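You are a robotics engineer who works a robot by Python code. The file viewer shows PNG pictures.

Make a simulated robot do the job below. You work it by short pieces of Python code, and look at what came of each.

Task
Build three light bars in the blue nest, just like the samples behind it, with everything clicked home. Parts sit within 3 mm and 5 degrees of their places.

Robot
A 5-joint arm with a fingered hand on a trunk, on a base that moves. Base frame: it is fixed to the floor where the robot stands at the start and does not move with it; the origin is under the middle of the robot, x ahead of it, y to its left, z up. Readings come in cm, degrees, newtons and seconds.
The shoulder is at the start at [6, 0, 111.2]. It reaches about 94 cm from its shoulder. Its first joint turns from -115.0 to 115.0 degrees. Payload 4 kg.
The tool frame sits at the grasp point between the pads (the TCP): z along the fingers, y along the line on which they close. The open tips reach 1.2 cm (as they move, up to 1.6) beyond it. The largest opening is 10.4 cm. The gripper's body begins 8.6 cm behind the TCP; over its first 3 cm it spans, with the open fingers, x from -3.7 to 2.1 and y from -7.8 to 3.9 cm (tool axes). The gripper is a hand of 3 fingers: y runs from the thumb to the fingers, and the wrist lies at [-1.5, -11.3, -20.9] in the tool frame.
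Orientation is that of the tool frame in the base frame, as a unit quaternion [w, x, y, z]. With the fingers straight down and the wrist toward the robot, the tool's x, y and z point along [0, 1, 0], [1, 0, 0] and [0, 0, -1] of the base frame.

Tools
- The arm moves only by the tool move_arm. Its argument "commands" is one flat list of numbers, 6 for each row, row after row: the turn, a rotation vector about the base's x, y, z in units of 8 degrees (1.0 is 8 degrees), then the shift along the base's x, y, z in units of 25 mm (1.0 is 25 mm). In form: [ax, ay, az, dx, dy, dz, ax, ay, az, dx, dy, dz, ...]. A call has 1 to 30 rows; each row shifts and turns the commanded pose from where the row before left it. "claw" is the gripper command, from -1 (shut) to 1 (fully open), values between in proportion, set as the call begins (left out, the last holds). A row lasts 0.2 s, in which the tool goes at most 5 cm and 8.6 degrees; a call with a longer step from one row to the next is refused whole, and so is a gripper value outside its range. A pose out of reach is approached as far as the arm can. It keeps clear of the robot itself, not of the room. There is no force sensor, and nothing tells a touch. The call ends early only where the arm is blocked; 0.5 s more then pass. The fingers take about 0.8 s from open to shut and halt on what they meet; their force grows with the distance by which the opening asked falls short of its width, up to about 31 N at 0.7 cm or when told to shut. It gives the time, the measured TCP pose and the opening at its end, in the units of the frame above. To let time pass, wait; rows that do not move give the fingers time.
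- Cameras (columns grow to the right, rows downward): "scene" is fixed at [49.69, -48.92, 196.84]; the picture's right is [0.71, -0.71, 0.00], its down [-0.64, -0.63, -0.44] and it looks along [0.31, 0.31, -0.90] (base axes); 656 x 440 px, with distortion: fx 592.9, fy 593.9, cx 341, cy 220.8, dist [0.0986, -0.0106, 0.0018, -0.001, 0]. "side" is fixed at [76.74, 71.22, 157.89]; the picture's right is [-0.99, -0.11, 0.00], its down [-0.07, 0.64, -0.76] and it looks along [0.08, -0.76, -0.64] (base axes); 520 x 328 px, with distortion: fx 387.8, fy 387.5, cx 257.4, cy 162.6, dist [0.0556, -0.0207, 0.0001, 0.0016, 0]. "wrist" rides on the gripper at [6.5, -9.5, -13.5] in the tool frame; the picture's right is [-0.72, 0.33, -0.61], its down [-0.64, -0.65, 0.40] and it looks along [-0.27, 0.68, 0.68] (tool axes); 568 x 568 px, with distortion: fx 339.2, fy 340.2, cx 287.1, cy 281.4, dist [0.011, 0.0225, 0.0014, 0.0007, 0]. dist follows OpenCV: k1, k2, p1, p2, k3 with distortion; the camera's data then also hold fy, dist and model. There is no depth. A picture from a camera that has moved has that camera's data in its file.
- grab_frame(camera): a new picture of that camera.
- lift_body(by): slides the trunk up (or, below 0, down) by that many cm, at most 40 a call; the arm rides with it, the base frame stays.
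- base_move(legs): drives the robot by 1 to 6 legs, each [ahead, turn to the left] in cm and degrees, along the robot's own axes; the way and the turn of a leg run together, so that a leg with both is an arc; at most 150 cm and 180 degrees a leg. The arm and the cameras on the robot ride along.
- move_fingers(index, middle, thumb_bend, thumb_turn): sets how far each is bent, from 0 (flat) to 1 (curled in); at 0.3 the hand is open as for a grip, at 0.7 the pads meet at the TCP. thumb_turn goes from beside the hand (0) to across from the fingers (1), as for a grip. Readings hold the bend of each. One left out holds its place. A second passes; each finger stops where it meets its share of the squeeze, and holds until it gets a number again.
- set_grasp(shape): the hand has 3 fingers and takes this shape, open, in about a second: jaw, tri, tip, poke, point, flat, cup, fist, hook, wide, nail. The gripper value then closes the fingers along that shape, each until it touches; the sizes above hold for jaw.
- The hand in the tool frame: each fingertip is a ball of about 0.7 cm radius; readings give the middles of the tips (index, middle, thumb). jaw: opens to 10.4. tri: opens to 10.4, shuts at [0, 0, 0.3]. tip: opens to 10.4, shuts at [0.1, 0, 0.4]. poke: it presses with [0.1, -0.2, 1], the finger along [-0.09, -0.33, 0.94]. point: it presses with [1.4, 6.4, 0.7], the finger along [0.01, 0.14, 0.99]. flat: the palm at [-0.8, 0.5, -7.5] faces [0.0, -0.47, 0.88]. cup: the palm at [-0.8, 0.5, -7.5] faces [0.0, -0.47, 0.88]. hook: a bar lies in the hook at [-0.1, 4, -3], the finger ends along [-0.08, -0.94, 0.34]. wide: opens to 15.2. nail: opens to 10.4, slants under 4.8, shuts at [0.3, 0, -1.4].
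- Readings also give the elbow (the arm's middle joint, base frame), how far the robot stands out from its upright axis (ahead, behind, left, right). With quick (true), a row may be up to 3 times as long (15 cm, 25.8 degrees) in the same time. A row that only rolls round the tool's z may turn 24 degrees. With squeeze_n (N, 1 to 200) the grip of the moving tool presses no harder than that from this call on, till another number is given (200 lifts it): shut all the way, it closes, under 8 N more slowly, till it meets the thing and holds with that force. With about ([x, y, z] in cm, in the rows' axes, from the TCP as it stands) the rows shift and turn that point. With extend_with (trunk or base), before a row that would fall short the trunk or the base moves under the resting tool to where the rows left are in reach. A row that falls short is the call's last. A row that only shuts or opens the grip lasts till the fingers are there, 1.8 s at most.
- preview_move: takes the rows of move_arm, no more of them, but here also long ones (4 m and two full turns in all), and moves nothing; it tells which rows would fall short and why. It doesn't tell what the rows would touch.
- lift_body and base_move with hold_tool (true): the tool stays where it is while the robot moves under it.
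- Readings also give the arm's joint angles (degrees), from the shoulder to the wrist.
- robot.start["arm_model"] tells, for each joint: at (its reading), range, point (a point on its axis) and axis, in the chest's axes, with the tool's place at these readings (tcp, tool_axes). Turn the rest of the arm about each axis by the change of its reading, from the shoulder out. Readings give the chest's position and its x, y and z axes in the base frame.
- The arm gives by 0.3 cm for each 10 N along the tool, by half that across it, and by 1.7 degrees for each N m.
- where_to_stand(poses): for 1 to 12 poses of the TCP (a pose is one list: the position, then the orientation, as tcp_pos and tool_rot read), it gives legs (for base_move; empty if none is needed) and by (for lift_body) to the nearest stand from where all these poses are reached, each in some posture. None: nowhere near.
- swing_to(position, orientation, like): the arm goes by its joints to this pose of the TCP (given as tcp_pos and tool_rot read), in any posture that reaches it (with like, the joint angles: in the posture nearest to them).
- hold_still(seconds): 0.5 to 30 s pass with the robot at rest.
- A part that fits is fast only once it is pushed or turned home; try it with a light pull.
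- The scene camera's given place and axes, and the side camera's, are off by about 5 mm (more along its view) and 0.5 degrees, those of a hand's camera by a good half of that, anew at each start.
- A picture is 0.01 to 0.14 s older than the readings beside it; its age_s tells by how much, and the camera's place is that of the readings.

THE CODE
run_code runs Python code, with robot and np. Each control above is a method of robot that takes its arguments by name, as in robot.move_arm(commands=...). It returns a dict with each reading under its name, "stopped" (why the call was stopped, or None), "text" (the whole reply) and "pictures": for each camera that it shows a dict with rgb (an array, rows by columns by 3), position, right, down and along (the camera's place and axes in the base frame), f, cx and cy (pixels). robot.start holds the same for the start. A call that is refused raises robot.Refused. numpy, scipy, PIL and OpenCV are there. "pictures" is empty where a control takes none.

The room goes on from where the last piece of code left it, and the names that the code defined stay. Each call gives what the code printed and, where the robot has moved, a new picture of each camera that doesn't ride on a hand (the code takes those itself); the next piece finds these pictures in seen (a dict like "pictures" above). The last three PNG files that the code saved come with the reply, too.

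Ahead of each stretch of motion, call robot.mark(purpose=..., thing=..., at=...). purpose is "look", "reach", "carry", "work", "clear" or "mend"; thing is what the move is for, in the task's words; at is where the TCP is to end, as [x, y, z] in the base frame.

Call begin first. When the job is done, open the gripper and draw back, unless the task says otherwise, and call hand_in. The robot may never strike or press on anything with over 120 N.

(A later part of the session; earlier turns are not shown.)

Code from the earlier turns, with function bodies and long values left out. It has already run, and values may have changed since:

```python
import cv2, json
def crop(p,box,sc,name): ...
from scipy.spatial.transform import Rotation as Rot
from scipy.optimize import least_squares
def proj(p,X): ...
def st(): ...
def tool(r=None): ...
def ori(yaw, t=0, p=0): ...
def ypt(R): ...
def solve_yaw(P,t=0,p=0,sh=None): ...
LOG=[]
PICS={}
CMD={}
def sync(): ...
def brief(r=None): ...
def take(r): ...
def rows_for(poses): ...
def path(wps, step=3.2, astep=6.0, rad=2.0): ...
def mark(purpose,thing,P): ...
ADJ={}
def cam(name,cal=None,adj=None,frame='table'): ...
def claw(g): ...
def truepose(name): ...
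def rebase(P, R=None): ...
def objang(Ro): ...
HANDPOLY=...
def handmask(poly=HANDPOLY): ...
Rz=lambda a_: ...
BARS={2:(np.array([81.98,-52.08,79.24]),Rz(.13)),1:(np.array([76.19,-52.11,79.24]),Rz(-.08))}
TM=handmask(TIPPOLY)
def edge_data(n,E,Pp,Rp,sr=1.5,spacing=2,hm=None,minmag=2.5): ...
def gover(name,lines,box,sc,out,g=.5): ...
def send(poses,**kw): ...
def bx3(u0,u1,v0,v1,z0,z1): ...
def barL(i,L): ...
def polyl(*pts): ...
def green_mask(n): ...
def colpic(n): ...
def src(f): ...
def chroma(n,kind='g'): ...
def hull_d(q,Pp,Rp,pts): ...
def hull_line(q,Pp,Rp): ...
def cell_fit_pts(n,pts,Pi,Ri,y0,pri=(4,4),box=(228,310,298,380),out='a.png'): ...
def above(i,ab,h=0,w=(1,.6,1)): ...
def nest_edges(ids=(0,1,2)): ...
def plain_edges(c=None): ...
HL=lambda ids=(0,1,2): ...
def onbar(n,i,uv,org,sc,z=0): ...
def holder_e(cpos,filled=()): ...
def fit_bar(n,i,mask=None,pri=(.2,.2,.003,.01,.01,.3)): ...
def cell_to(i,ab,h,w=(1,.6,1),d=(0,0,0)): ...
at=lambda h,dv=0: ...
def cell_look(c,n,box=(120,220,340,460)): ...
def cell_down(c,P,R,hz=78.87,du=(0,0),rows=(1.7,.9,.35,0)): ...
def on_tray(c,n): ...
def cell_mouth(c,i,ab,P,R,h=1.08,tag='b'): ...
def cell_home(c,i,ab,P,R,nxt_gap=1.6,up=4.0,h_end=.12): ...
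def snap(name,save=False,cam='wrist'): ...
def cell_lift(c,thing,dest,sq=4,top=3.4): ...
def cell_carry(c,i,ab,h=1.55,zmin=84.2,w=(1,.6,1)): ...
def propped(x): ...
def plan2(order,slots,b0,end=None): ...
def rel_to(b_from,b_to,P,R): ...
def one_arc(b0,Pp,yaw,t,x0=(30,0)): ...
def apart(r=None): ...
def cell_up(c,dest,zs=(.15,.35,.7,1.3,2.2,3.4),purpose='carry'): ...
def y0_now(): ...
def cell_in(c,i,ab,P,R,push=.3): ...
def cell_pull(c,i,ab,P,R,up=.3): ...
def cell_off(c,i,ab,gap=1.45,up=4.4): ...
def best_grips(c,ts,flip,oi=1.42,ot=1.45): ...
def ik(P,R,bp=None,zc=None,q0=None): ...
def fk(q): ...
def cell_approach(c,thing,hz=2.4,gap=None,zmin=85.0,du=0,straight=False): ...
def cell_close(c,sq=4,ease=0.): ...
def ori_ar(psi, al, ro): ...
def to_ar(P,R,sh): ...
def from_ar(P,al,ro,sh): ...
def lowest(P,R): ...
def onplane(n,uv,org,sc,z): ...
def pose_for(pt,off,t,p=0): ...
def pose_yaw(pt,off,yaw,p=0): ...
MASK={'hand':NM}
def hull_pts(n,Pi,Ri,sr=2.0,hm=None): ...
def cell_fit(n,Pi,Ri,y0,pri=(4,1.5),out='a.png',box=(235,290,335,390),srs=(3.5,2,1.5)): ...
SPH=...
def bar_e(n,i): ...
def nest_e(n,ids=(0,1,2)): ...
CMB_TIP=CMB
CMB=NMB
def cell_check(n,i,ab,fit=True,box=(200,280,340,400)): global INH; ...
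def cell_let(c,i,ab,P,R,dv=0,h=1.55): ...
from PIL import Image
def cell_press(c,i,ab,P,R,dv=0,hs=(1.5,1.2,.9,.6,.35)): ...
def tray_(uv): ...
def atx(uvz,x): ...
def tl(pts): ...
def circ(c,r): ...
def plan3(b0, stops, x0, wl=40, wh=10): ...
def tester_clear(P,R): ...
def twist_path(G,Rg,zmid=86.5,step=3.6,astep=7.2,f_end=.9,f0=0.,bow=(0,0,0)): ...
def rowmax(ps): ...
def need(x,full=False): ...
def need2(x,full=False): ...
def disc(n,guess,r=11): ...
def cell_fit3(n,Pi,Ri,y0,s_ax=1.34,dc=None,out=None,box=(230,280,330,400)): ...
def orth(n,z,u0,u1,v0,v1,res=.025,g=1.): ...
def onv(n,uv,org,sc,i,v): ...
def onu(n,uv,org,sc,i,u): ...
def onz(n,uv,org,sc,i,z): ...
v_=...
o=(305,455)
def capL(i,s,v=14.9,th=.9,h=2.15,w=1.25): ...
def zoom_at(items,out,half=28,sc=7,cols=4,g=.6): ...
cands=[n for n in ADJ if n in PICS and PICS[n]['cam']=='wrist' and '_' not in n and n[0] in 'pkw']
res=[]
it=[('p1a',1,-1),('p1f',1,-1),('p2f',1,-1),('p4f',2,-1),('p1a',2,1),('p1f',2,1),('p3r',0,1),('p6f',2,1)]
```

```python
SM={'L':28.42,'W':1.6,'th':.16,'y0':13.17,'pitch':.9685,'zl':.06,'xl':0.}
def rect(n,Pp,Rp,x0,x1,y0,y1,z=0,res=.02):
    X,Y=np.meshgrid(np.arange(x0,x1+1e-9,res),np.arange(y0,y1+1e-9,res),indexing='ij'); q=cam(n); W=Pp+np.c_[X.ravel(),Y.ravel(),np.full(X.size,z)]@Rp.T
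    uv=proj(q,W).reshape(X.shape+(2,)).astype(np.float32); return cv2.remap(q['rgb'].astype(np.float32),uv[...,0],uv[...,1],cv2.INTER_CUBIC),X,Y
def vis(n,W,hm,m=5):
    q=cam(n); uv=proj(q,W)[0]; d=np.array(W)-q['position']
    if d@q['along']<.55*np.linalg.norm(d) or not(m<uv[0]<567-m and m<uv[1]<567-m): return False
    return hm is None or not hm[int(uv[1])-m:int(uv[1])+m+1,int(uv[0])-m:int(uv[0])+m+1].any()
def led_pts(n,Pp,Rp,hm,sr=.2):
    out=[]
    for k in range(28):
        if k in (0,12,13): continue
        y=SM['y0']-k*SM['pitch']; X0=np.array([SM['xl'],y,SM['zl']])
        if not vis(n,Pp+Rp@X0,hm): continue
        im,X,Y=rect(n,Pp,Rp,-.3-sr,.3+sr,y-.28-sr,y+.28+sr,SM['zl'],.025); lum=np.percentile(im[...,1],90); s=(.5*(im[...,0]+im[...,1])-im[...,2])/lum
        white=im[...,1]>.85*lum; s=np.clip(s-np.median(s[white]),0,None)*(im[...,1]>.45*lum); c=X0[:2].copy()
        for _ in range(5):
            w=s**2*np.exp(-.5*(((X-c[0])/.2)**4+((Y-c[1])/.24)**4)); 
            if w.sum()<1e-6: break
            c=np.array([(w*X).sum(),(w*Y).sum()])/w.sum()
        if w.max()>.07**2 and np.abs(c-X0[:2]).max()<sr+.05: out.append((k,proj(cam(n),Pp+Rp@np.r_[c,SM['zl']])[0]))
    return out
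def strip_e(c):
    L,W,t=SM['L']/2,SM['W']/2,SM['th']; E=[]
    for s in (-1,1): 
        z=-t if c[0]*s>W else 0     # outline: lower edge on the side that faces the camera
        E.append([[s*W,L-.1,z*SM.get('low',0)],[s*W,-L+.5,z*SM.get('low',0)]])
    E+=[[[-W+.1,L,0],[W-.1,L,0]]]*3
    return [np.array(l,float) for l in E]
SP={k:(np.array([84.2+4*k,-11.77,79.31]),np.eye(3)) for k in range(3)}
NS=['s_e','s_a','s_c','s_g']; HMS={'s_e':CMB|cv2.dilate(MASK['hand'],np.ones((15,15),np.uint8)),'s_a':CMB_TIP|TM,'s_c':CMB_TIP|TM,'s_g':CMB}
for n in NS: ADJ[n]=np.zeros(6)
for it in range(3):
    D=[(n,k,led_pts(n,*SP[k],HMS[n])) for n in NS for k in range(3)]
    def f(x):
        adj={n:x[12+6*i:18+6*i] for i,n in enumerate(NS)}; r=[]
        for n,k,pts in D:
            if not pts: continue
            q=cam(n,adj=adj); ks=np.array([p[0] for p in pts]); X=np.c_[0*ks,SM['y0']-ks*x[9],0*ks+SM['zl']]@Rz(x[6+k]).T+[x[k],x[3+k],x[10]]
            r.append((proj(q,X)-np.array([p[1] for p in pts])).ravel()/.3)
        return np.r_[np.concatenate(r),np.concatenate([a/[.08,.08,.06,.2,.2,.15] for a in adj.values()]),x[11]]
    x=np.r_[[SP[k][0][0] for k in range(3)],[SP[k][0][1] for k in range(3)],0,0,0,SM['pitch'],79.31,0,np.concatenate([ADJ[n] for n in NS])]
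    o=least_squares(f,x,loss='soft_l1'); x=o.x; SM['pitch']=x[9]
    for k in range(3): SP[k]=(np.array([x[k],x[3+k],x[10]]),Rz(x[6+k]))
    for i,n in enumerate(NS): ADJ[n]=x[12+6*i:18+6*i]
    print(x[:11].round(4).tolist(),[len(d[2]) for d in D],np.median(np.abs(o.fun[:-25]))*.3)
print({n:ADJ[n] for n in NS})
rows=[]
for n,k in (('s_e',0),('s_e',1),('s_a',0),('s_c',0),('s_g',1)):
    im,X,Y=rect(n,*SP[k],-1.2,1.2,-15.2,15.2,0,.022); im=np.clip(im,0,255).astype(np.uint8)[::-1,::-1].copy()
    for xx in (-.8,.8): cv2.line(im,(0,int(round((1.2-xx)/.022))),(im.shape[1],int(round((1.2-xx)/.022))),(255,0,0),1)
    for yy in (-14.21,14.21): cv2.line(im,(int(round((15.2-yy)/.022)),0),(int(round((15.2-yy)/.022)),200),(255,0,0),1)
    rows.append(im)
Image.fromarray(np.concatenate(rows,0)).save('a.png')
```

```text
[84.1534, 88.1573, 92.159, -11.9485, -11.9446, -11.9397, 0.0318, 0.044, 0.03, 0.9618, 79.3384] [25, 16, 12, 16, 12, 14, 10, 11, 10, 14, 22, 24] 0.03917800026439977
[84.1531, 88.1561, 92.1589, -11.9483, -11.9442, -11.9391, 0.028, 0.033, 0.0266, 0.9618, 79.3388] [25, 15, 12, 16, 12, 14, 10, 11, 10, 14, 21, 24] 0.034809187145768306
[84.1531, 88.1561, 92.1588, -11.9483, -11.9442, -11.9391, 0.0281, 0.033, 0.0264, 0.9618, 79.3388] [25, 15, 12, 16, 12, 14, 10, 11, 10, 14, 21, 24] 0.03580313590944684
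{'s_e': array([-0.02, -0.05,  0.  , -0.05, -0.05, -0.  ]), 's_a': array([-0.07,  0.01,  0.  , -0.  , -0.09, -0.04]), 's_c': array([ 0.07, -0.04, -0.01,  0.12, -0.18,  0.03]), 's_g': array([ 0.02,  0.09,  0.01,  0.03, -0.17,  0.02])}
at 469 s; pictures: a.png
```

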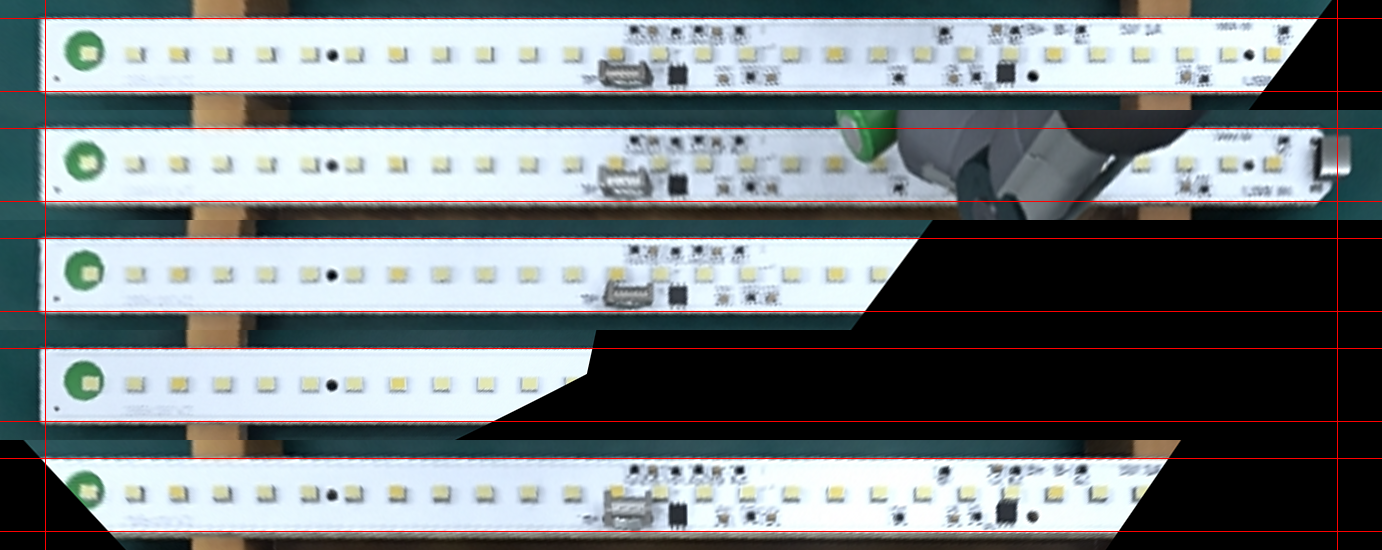

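```python
SM['y0']=13.06
for k in range(3): SP[k]=(SP[k][0]+[0,.11,0],SP[k][1])
last=None
for i,r_ in enumerate(LOG):
    if r_.get('shape')=='jaw' and r_['clock']<150:
        P_,R_=tool(r_); s=str(r_['fingertips'])
        if s!=last: print(i,round(r_['clock'],1),P_.round(2),ypt(R_).round(1),r_['finger_gap'],s)
        last=s
print({k:round(PICS[k].get('clock',0),1) if 'clock' in PICS[k] else None for k in ('g1','c1','g2','c4','g3','g4','c5','g5','g6','c8')}, PICS['g1'].keys())
```

```text
0 2.7 [  1.03 -40.36  91.87] [-99.3   0.2   0.1] 10.36 [[0.53, 5.81, 0.31], [-1.04, 5.89, 0.36], [0.01, -5.94, 0.22]]
3 13.5 [ 69.32 -11.22  82.58] [-0.3  0.1  0.2] 3.57 [[0.58, 2.31, 0.38], [-1.18, 2.42, 0.43], [0.08, -2.54, 0.3]]
4 14.6 [ 69.48 -11.56  80.42] [ 0.1 -0.4 -1.4] 3.51 [[0.68, 2.55, 0.44], [-0.91, 2.3, 0.28], [0.0, -2.63, 0.28]]
5 15.7 [ 69.41 -11.57  80.22] [ 0.1 -0.4 -1.4] 2.36 [[0.55, 1.61, 0.43], [-0.95, 1.86, 0.35], [-0.01, -2.01, 0.26]]
6 17.9 [ 81.9  -11.35  84.21] [-0.1  0.   0.2] 2.24 [[0.61, 1.62, 0.4], [-1.04, 1.78, 0.43], [-0.05, -1.9, 0.16]]
7 20.5 [ 81.6  -51.53  84.08] [0. 0. 0.] 2.24 [[0.61, 1.62, 0.4], [-1.05, 1.69, 0.38], [0.01, -1.87, 0.27]]
9 22.3 [ 81.99 -51.74  80.24] [ 0.4 -0.4 -0.2] 2.22 [[0.61, 1.62, 0.4], [-1.05, 1.69, 0.38], [-0.14, -1.95, 0.34]]
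10 23.5 [ 82.03 -51.71  80.26] [ 0.4 -0.4 -0.2] 2.99 [[0.61, 2.02, 0.37], [-1.05, 2.18, 0.36], [-0.11, -2.23, 0.24]]
11 24.1 [ 81.97 -51.61  80.66] [ 0.4 -0.4 -0.2] 3.36 [[0.59, 2.33, 0.29], [-1.05, 2.18, 0.36], [-0.13, -2.6, 0.16]]
12 25.4 [ 81.99 -51.62  80.65] [ 0.4 -0.4 -0.2] 2.41 [[0.6, 1.73, 0.3], [-1.12, 1.8, 0.43], [0.1, -2.02, 0.2]]
13 26.1 [ 82.13 -51.52  80.84] [ 0.4 -0.4 -0.2] 2.44 [[0.6, 1.73, 0.3], [-1.09, 1.76, 0.27], [0.1, -2.02, 0.2]]
15 29.1 [ 81.98 -51.55  80.27] [-2.4  1.5 -0. ] 3.1 [[0.63, 2.34, 0.33], [-1.15, 2.27, 0.39], [-0.05, -2.28, 0.33]]
16 30.6 [ 74.11 -51.46  83.7 ] [-0.2  0.1 -0.1] 3.16 [[0.63, 2.34, 0.33], [-1.15, 2.27, 0.39], [0.05, -2.37, 0.26]]
19 35.4 [ 74.24 -11.1   79.98] [ 0.7  0.2 -0.1] 2.16 [[0.49, 1.7, 0.45], [-1.11, 1.79, 0.32], [0.1, -1.95, 0.29]]
20 36.7 [ 76.09 -11.06  84.  ] [ 0.7  0.1 -0.1] 0.64 [[0.57, 0.81, 0.41], [-1.09, 0.97, 0.35], [0.02, -1.04, 0.24]]
21 39.2 [ 75.86 -49.66  83.91] [ 0.5 -0.  -0.2] 0.0 [[0.63, 0.29, 0.4], [-1.19, 0.17, 0.27], [-0.16, -0.41, 0.26]]
23 42.8 [ 73.58 -11.25  81.91] [ 3.2 -0.2 -0.1] 3.33 [[0.62, 2.46, 0.4], [-1.1, 2.39, 0.42], [0.02, -2.51, 0.28]]
25 45.1 [ 73.39 -11.17  79.71] [ 3.8 -0.5 -0.4] 2.27 [[0.61, 1.71, 0.45], [-1.09, 1.65, 0.43], [0.02, -2.06, 0.3]]
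27 48.9 [ 76.16 -50.58  83.54] [ 2.9  0.3 -0.7] 2.03 [[0.61, 1.71, 0.45], [-1.13, 1.73, 0.48], [0.02, -2.06, 0.3]]
28 50.6 [ 76.18 -50.66  80.46] [-0.5  2.4 -0.5] 2.13 [[0.61, 1.71, 0.45], [-1.12, 1.74, 0.43], [0.02, -2.06, 0.3]]
30 52.5 [ 76.11 -51.15  80.19] [ 0.8  1.3 -0.7] 2.12 [[0.61, 1.71, 0.45], [-1.12, 1.74, 0.43], [-0.07, -2.11, 0.27]]
31 53.8 [ 76.11 -51.17  80.19] [ 0.8  1.3 -0.7] 3.2 [[0.63, 2.26, 0.36], [-1.09, 2.3, 0.44], [-0.02, -2.65, 0.3]]
32 55.0 [ 79.23 -53.17  82.93] [-0.1  0.1 -0.3] 3.14 [[0.54, 2.29, 0.4], [-1.09, 2.3, 0.44], [-0.03, -2.39, 0.24]]
35 59.8 [ 79.23 -11.33  79.82] [ 0.1 -0.3 -0.5] 2.29 [[0.62, 1.71, 0.37], [-1.17, 1.71, 0.41], [-0.02, -1.94, 0.3]]
39 66.4 [ 70.44 -51.03  80.22] [-0.5 -0.3 -0.4] 2.35 [[0.62, 1.71, 0.37], [-1.07, 1.82, 0.47], [-0.02, -1.94, 0.3]]
40 67.7 [ 70.45 -51.02  80.21] [-0.5 -0.3 -0.4] 2.97 [[0.61, 2.28, 0.46], [-1.19, 2.41, 0.38], [-0.01, -2.3, 0.26]]
41 69.1 [ 74.43 -51.05  86.55] [-1.   0.1 -0.1] 3.01 [[0.61, 2.28, 0.46], [-1.06, 2.32, 0.42], [-0.01, -2.3, 0.26]]
{'g1': None, 'c1': None, 'g2': None, 'c4': None, 'g3': None, 'g4': None, 'c5': None, 'g5': None, 'g6': None, 'c8': None} dict_keys(['position', 'right', 'down', 'along', 'f', 'cx', 'cy', 'fy', 'dist', 'model', 'age_s', 'rgb', 'state', 'cam'])
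at 469 s; pictures: none, as the robot has not moved
```

```python
def strip_fit(n,P0,R0_,hm,srs=(.3,.2,.15),roll_sd=3.,quiet=False,pri=None):
    P0=np.array(P0,float); x=np.zeros(6); q=cam(n); pose=lambda x:(P0+x[:3],R0_@Rot.from_rotvec(np.radians(x[3:])).as_matrix())
    pri=np.array(pri or (1,1,1,5,roll_sd,8))
    for j,sr in enumerate(srs):
        Pp,Rp=pose(x); pts=led_pts(n,Pp,Rp,hm,sr); ks=np.array([p[0] for p in pts]); U=np.array([p[1] for p in pts]); X=np.c_[0*ks,SM['y0']-ks*SM['pitch'],0*ks+SM['zl']]
        c=Rp.T@(q['position']-Pp); s=-1 if c[0]>0 else 1; E=[np.array([[s*.81,14,0],[s*.81,-13.5,0]])]
        if j: q_,Xe,Ue,Ne=edge_data(n,E,Pp,Rp,1.5,6,hm,6)
        def f(x):
            Pp,Rp=pose(x); r=[(proj(q,Pp+X@Rp.T)-U).ravel()/.15,np.tile(x/pri/4,16)]
            if j and len(Xe): r.append(((proj(q,Pp+Xe@Rp.T)-Ue)*Ne).sum(1)/1.0)
            return np.concatenate(r)
        o=least_squares(f,x,loss='cauchy',f_scale=2 if j else 8,x_scale=[.1,.1,.1,.3,2,.3]); x=o.x
    Pp,Rp=pose(x); sd=np.sqrt(np.diag(np.linalg.inv(o.jac.T@o.jac)))
    if not quiet: print(n,'strip',Pp.round(2),objang(Rp),'LEDs',len(ks),(ks.min(),ks.max()),'med px',np.median(np.abs(o.fun[:2*len(ks)]*.15)).round(2),'sd',sd.round(2))
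    return Pp,Rp
def strip_lines(Pp,Rp):
    L=SM['L']/2; return [Pp+np.array(l,float)@Rp.T for l in ([[.8,L,0],[.8,-L+.3,0],[.5,-L,0],[-.5,-L,0],[-.8,-L+.3,0],[-.8,L,0],[.8,L,0]],)]
for n in NS:
    for k in range(3): strip_fit(n,SP[k][0]+[.15,-.1,.05],Rz(.5),HMS[n])
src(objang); print(np.array(HANDPOLY).tolist()); 
Image.fromarray(np.concatenate([PICS['g6']['rgb']*(1-.5*TM[...,None]),PICS['c8']['rgb']*(1-.5*handmask()[...,None])],1).astype(np.uint8)).save('a.png')
```

```text
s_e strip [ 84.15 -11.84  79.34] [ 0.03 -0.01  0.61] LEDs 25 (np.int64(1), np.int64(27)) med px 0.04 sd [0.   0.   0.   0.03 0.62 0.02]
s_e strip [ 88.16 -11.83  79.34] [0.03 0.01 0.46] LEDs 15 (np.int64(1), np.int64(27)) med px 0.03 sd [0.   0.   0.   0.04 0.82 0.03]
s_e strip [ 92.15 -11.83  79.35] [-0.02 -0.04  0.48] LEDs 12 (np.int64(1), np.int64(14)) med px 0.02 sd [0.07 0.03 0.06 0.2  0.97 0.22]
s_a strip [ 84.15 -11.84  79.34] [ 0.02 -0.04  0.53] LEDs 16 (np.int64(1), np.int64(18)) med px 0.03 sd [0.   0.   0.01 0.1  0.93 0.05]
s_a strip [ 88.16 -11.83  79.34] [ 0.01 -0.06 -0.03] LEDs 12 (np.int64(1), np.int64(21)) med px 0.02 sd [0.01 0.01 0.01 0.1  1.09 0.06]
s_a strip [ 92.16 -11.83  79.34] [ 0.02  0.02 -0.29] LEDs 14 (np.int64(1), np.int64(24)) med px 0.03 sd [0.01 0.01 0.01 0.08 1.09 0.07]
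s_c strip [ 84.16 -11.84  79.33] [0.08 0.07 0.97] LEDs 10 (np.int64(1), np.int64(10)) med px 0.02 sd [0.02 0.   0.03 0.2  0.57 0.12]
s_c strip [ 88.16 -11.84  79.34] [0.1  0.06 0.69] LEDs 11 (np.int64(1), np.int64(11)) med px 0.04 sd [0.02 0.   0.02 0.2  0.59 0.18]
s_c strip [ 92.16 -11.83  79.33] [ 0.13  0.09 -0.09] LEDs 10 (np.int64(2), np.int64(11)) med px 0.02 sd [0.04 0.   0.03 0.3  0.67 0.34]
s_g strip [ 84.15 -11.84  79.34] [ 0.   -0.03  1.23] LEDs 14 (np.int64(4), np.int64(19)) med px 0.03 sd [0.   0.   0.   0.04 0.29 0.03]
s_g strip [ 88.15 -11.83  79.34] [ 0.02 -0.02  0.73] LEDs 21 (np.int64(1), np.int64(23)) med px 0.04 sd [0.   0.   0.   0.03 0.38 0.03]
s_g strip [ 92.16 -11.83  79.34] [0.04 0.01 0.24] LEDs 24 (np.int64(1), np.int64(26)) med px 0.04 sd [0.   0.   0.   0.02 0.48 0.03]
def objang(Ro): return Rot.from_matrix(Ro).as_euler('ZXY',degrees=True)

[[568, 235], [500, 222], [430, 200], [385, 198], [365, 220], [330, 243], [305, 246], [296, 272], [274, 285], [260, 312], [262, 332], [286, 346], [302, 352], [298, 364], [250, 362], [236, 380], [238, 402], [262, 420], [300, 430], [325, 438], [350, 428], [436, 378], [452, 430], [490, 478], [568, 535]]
at 469 s; pictures: a.png
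```

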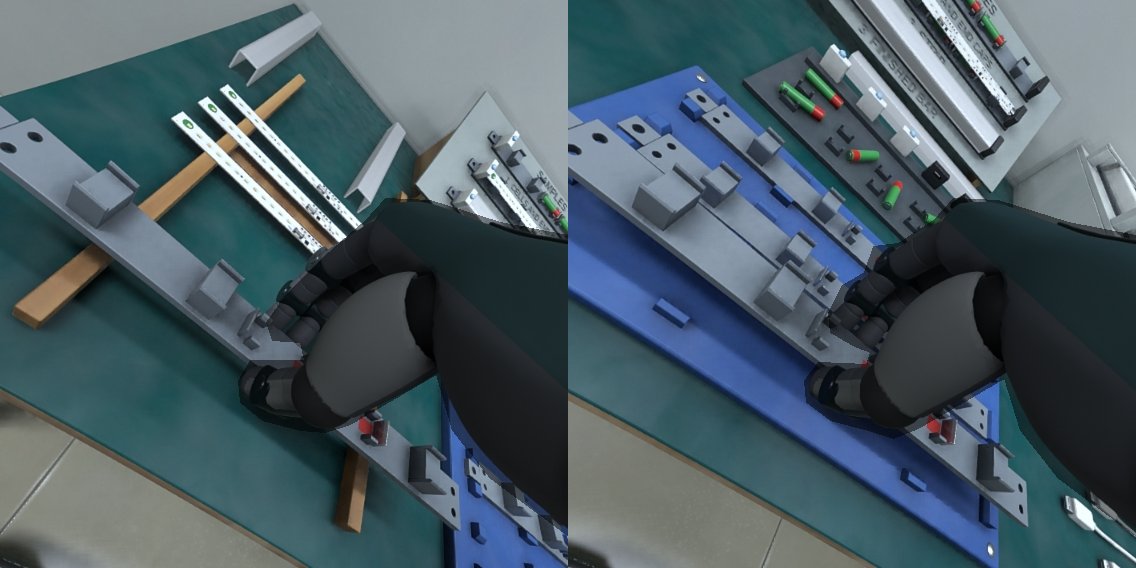

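```python
SPH_NAIL=SPH.copy()
SPH=np.array([[.6,1.9,.4,.75],[-1.1,1.9,.4,.75],[0,-1.95,.28,.88],[.6,3.2,-.9,.9],[-1.1,3.2,-.9,.9],[0,-3.2,-1.9,1.1],[0,4.8,-4,1.2],[0,-4,-5.5,2.],[6.5,-9.5,-13.5,2.5]])
JP=np.array([-.15,.02,.28]); HM=handmask(); SN={0:'first strip',1:'second strip',2:'third strip'}
def strip_mid(k): return SP[k][0]+[0,-.1,-.07]
mark('reach',SN[0],strip_mid(0)+[0,0,.28]); r=take(robot.set_grasp(shape='jaw')); sync(); print(brief())
G,Rg=pose_yaw(strip_mid(0)+[0,0,2.2],JP,0.); t_=ypt(Rg)[1]; print(G,t_)
ps=path([([83.5,-30,85.2],-12,0),(G+[0,-2,2.],t_,0),(G+[0,0,.6],t_,0)],step=4.4,astep=7.5,rad=6)+[(G,Rg)]
print(len(ps),rowmax(ps),[round(float(lowest(*p)),1) for p in ps])
pv=robot.preview_move(commands=rows_for(ps))['text']; assert pv.startswith('every'),pv
r=send(ps,claw=claw(2.55),squeeze_n=5); print(r['fingertips']); n='t0a'; snap(n)
Ps,Rs=strip_fit(n,*SP[0],HM); P,R=truepose(n); print('strip in tool',R.T@(Ps-P),objang(Rs),ypt(R))
gover(n,strip_lines(Ps,Rs),(0,0,568,568),2,'a.png',g=.9)
```

```text
t=470.1 P=[ 81.96 -51.75  84.34] ypt=[  0.9 -39.2  -0.3] err=[0. 0. 0.] gap=9.73 base=[ 39.19 -22.65  65.47] zc=111.2 stop=None
[ 84.13 -11.81  81.76] 3.576298719473452
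12 (np.float64(5.08), np.float64(4.04)) [83.0, 83.2, 83.4, 83.6, 83.7, 83.7, 83.6, 83.2, 82.9, 82.1, 81.1, 80.5]
t=473.2 P=[ 84.16 -11.8   81.81] ypt=[ 0.2  3.4 -0.4] err=[0.03 0.   0.05] gap=2.66 base=[ 39.18 -22.65  65.47] zc=111.2 stop=None
[[0.58, 2.0, 0.45], [-1.11, 1.93, 0.38], [0.04, -2.14, 0.29]]
t0a strip [ 84.19 -11.81  79.4 ] [0.03 0.08 0.05] LEDs 17 (np.int64(1), np.int64(27)) med px 0.03 sd [0.   0.   0.01 0.04 0.84 0.03]
strip in tool [-0.08 -0.02  2.4 ] [0.03 0.08 0.05] [ 0.24  3.33 -0.43]
at 473 s; pictures: scene, side, a.png
```

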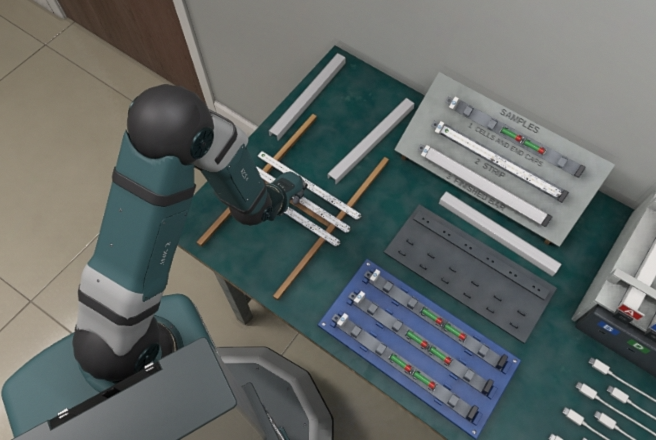

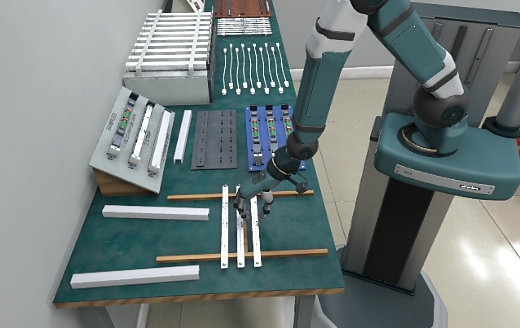

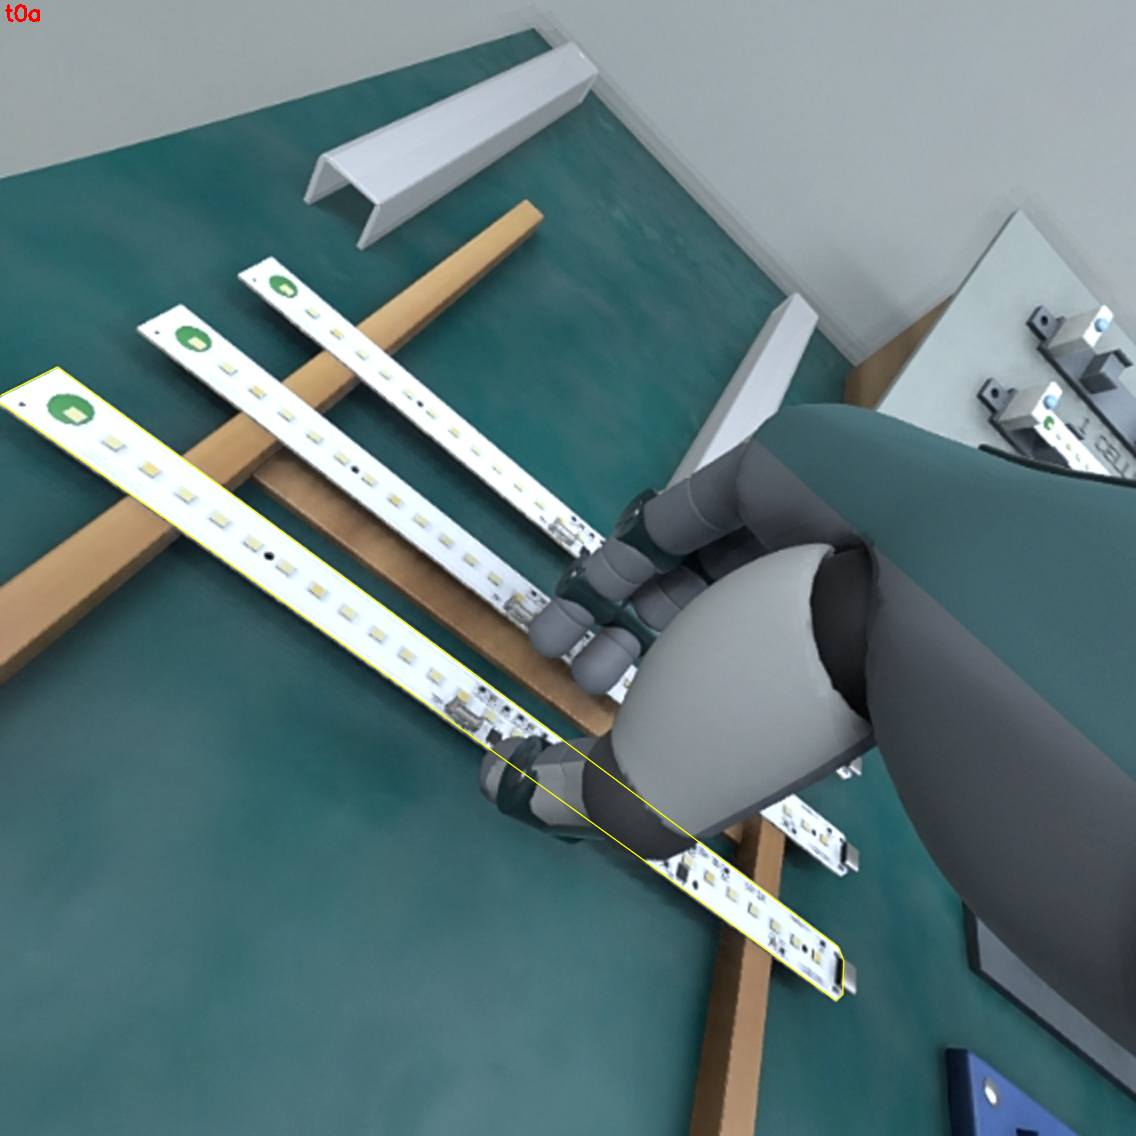

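```python
def strip_down(k,n,zt=.20,rows=(1.3,.55,.12,0)):
    Ps,Rs=strip_fit(n,*SP[k],HM,quiet=True); P,R=truepose(n); rebase(P,R)
    G,Rg=pose_yaw(Ps+[0,-.1,0],np.array([-.15,0.,zt]),objang(Rs)[0]); t_=ypt(Rg)[1]
    r=send([(G+[0,0,z_],ori(solve_yaw(G+[0,0,z_],t_),t_)) for z_ in rows]); n='t%db'%k; snap(n)
    Ps,Rs=strip_fit(n,Ps,Rs,HM); P,R=truepose(n); print('strip in tool',R.T@(Ps-P),r['fingertips']); return Ps,Rs
Ps,Rs=strip_down(0,'t0a')
gover('t0b',strip_lines(Ps,Rs),(200,260,360,440),6,'a.png',g=.9)
```

```text
t=474.3 P=[ 84.21 -11.89  79.63] ypt=[0.3 3.5 0.1] err=[ 0.01 -0.12  0.02] gap=2.66 base=[ 39.15 -22.66  65.47] zc=111.21 stop=None
t0b strip [ 84.18 -11.93  79.3 ] [ 0.05  0.1  -0.  ] LEDs 18 (np.int64(1), np.int64(27)) med px 0.02 sd [0.   0.   0.   0.03 0.71 0.02]
strip in tool [-0.09 -0.13  0.28] [[0.58, 2.0, 0.45], [-1.08, 1.96, 0.29], [0.04, -2.14, 0.29]]
at 474 s; pictures: scene, side, a.png
```

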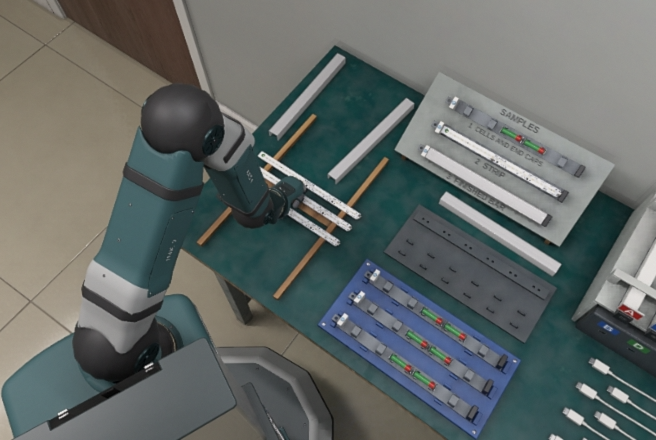

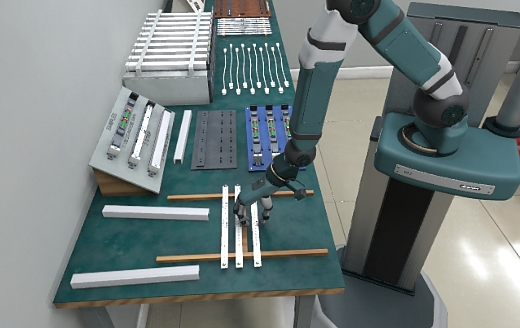

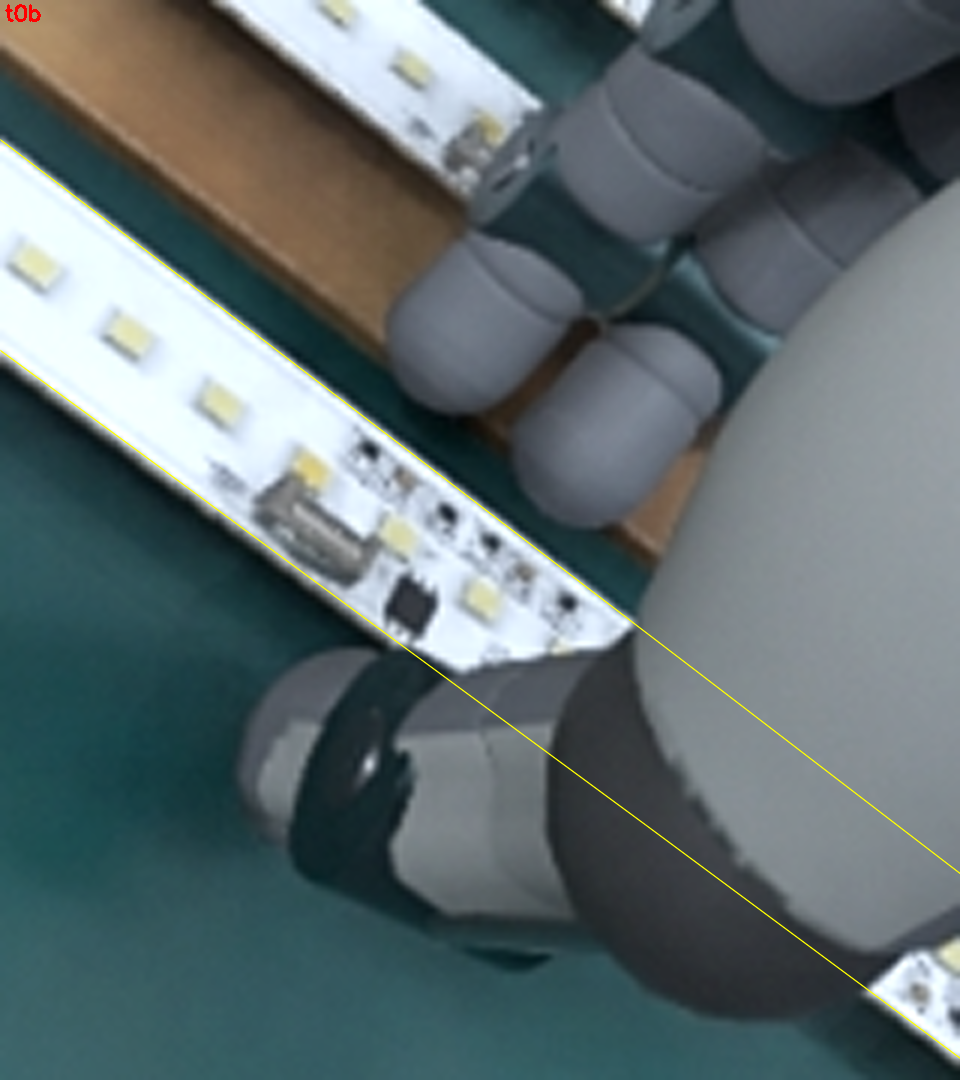

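```python
for n in ('t0a','t0b'):
    for k in (1,2): strip_fit(n,*SP[k],HM,srs=(.5,.3,.15))
gover('t0b',strip_lines(*SP[1])+strip_lines(*SP[2]),(0,80,480,500),2,'a.png',g=.9)
```

```text
t0a strip [ 88.2  -11.8   79.39] [0.06 0.11 0.04] LEDs 13 (np.int64(1), np.int64(27)) med px 0.04 sd [0.01 0.   0.01 0.05 0.97 0.04]
t0a strip [ 92.18 -11.79  79.43] [-0.13 -0.12  0.42] LEDs 11 (np.int64(1), np.int64(11)) med px 0.04 sd [0.06 0.   0.06 0.35 1.06 0.38]
t0b strip [ 88.62 -11.91  79.3 ] [ 0.19  0.1  -0.07] LEDs 12 (np.int64(1), np.int64(26)) med px 0.03 sd [0.01 0.   0.01 0.05 0.86 0.05]
t0b strip [ 92.29 -11.92  79.23] [0.56 0.49 0.27] LEDs 11 (np.int64(1), np.int64(11)) med px 0.05 sd [0.06 0.   0.05 0.28 0.96 0.35]
at 474 s; pictures: a.png
```

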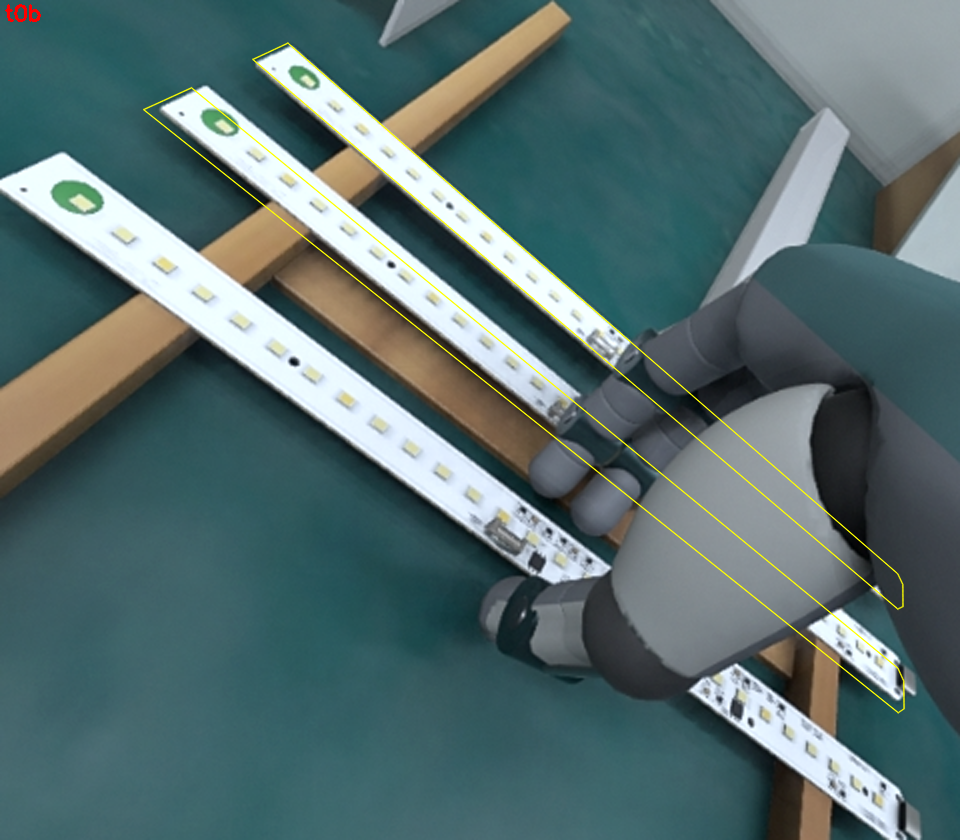

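```python
SP[1]=(np.array([88.6,-11.83,79.34]),Rz(.17))
G,Rg=CMD['P'].copy(),CMD['R']; G2=G+[-.08,0,-.05]
r=send([(G2,Rg)]*3,claw=-1,squeeze_n=5); n='t0g'; snap(n)
Ps,Rs=strip_fit(n,Ps,Rs,HM,srs=(.5,.3,.15)); P,R=truepose(n); INH=(R.T@(Ps-P),R.T@Rs); print('strip in tool',INH[0],r['fingertips'])
gover(n,strip_lines(Ps,Rs),(200,260,360,440),6,'a.png',g=.9)
```

```text
t=475.8 P=[ 84.11 -11.97  79.43] ypt=[0.2 3.4 0.4] err=[ 0.   -0.2  -0.13] gap=1.04 base=[ 39.19 -22.65  65.47] zc=111.2 stop=None
t0g strip [ 83.91 -12.    79.6 ] [ 0.77 -0.51  0.02] LEDs 5 (np.int64(1), np.int64(22)) med px 0.08 sd [0.01 0.01 0.01 0.08 1.51 0.05]
strip in tool [-0.06 -0.24 -0.23] [[0.65, 0.68, 0.31], [-1.07, 1.08, 0.3], [0.0, -0.84, 0.19]]
at 476 s; pictures: scene, side, a.png
```

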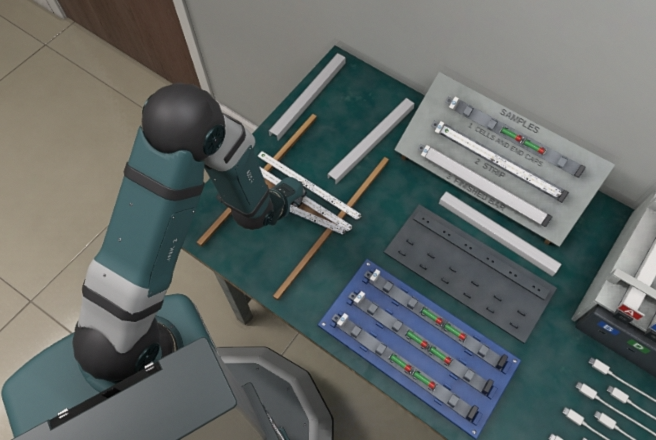

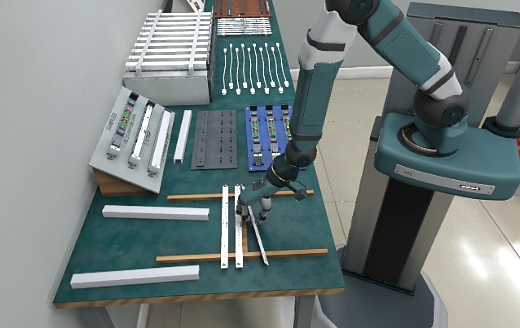

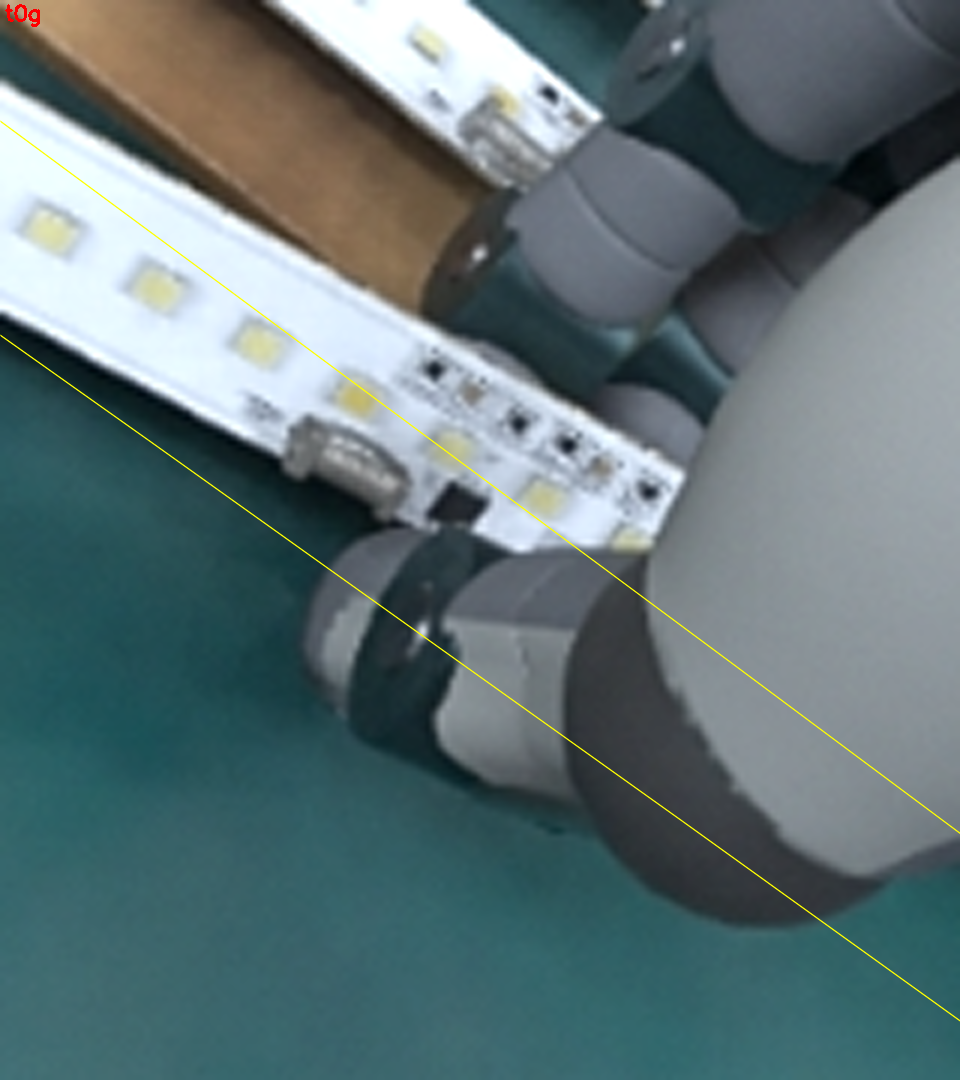

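```python
n='t0g'; Image.fromarray(PICS[n]['rgb']).resize((1136,1136),Image.LANCZOS).save('a.png')
crop(seen['scene'],(220,140,380,260),6,'b.png'); crop(seen['side'],(200,170,300,280),8,'c.png')
```

```text
at 476 s; pictures: a.png, b.png, c.png
```

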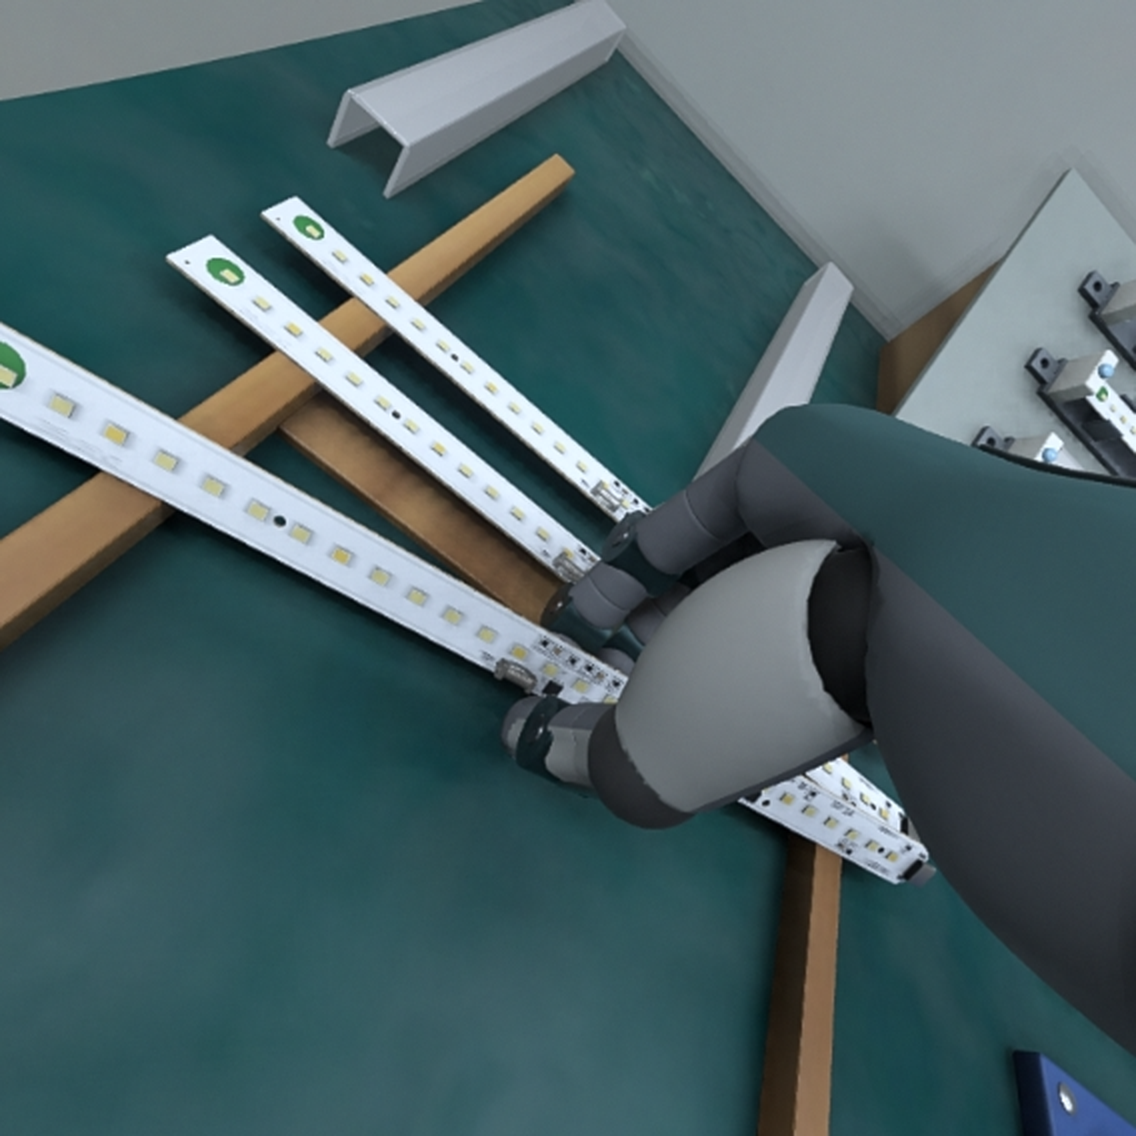

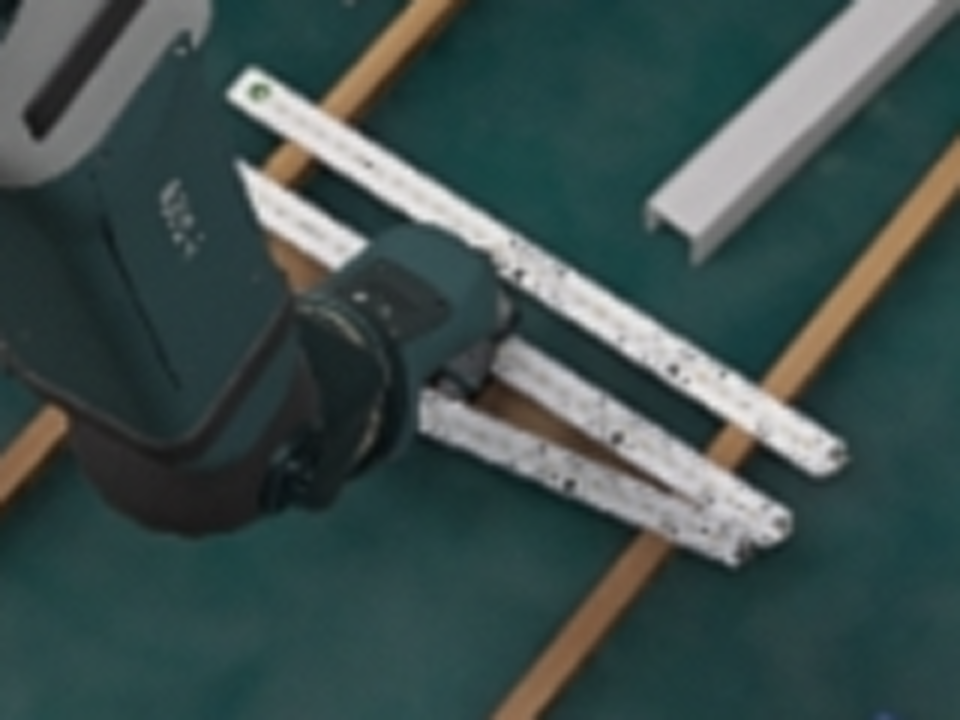

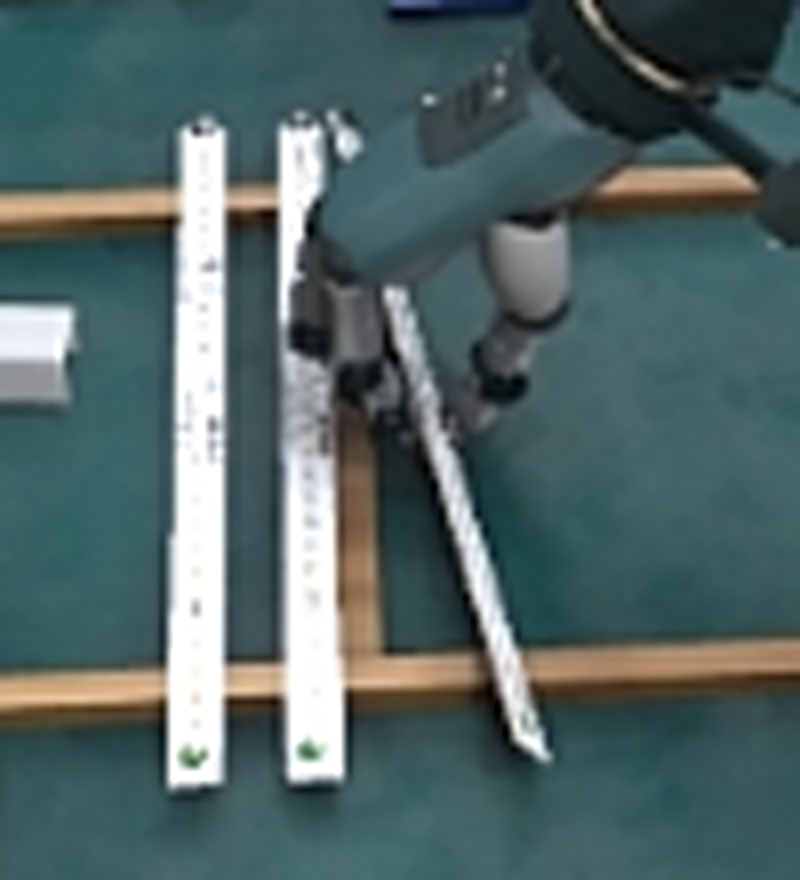

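```python
def strip_seed(n,marks,R0_,P0):
    q=cam(n)
    def f(x):
        Rp=Rot.from_euler('ZX',x[3:5],degrees=True).as_matrix()@R0_; return (proj(q,x[:3]+np.array([m[0] for m in marks])@Rp.T)-np.array([m[1] for m in marks])).ravel()
    o=least_squares(f,np.r_[P0,0,0]); print(o.fun.round(1)); return o.x[:3],Rot.from_euler('ZX',o.x[3:5],degrees=True).as_matrix()@R0_
L_=lambda k:[0,SM['y0']-k*SM['pitch'],SM['zl']]; px=lambda a,b:(a/2-.25,b/2-.25)
Ps,Rs=strip_seed('t0g',[(L_(1),px(63,406)),(L_(5),px(258,510)),(L_(11),px(486,634)),(L_(27),px(893,857))],Rot.from_euler('y',-50,degrees=True).as_matrix(),[84,-12,80])
Ps,Rs=strip_fit('t0g',Ps,Rs,HM,roll_sd=20); P,R=truepose('t0g'); print(R.T@(Ps-P))
gover('t0g',strip_lines(Ps,Rs),(0,130,480,460),2.5,'a.png',g=.9) if False else gover('t0g',strip_lines(Ps,Rs),(0,130,480,460),3,'a.png',g=.9)
print(st()['bend'])
```

```text
[ 0.  -0.1  0.   0.2 -0.1 -0.   0.  -0. ]
t0g strip [ 84.63 -11.78  79.93] [ 10.32   0.27 -55.7 ] LEDs 14 (np.int64(1), np.int64(26)) med px 0.02 sd [0.   0.   0.01 0.03 0.93 0.02]
[ 0.18  0.47 -0.56]
[0.71, 0.68, 0.66, 1.0]
at 476 s; pictures: a.png
```

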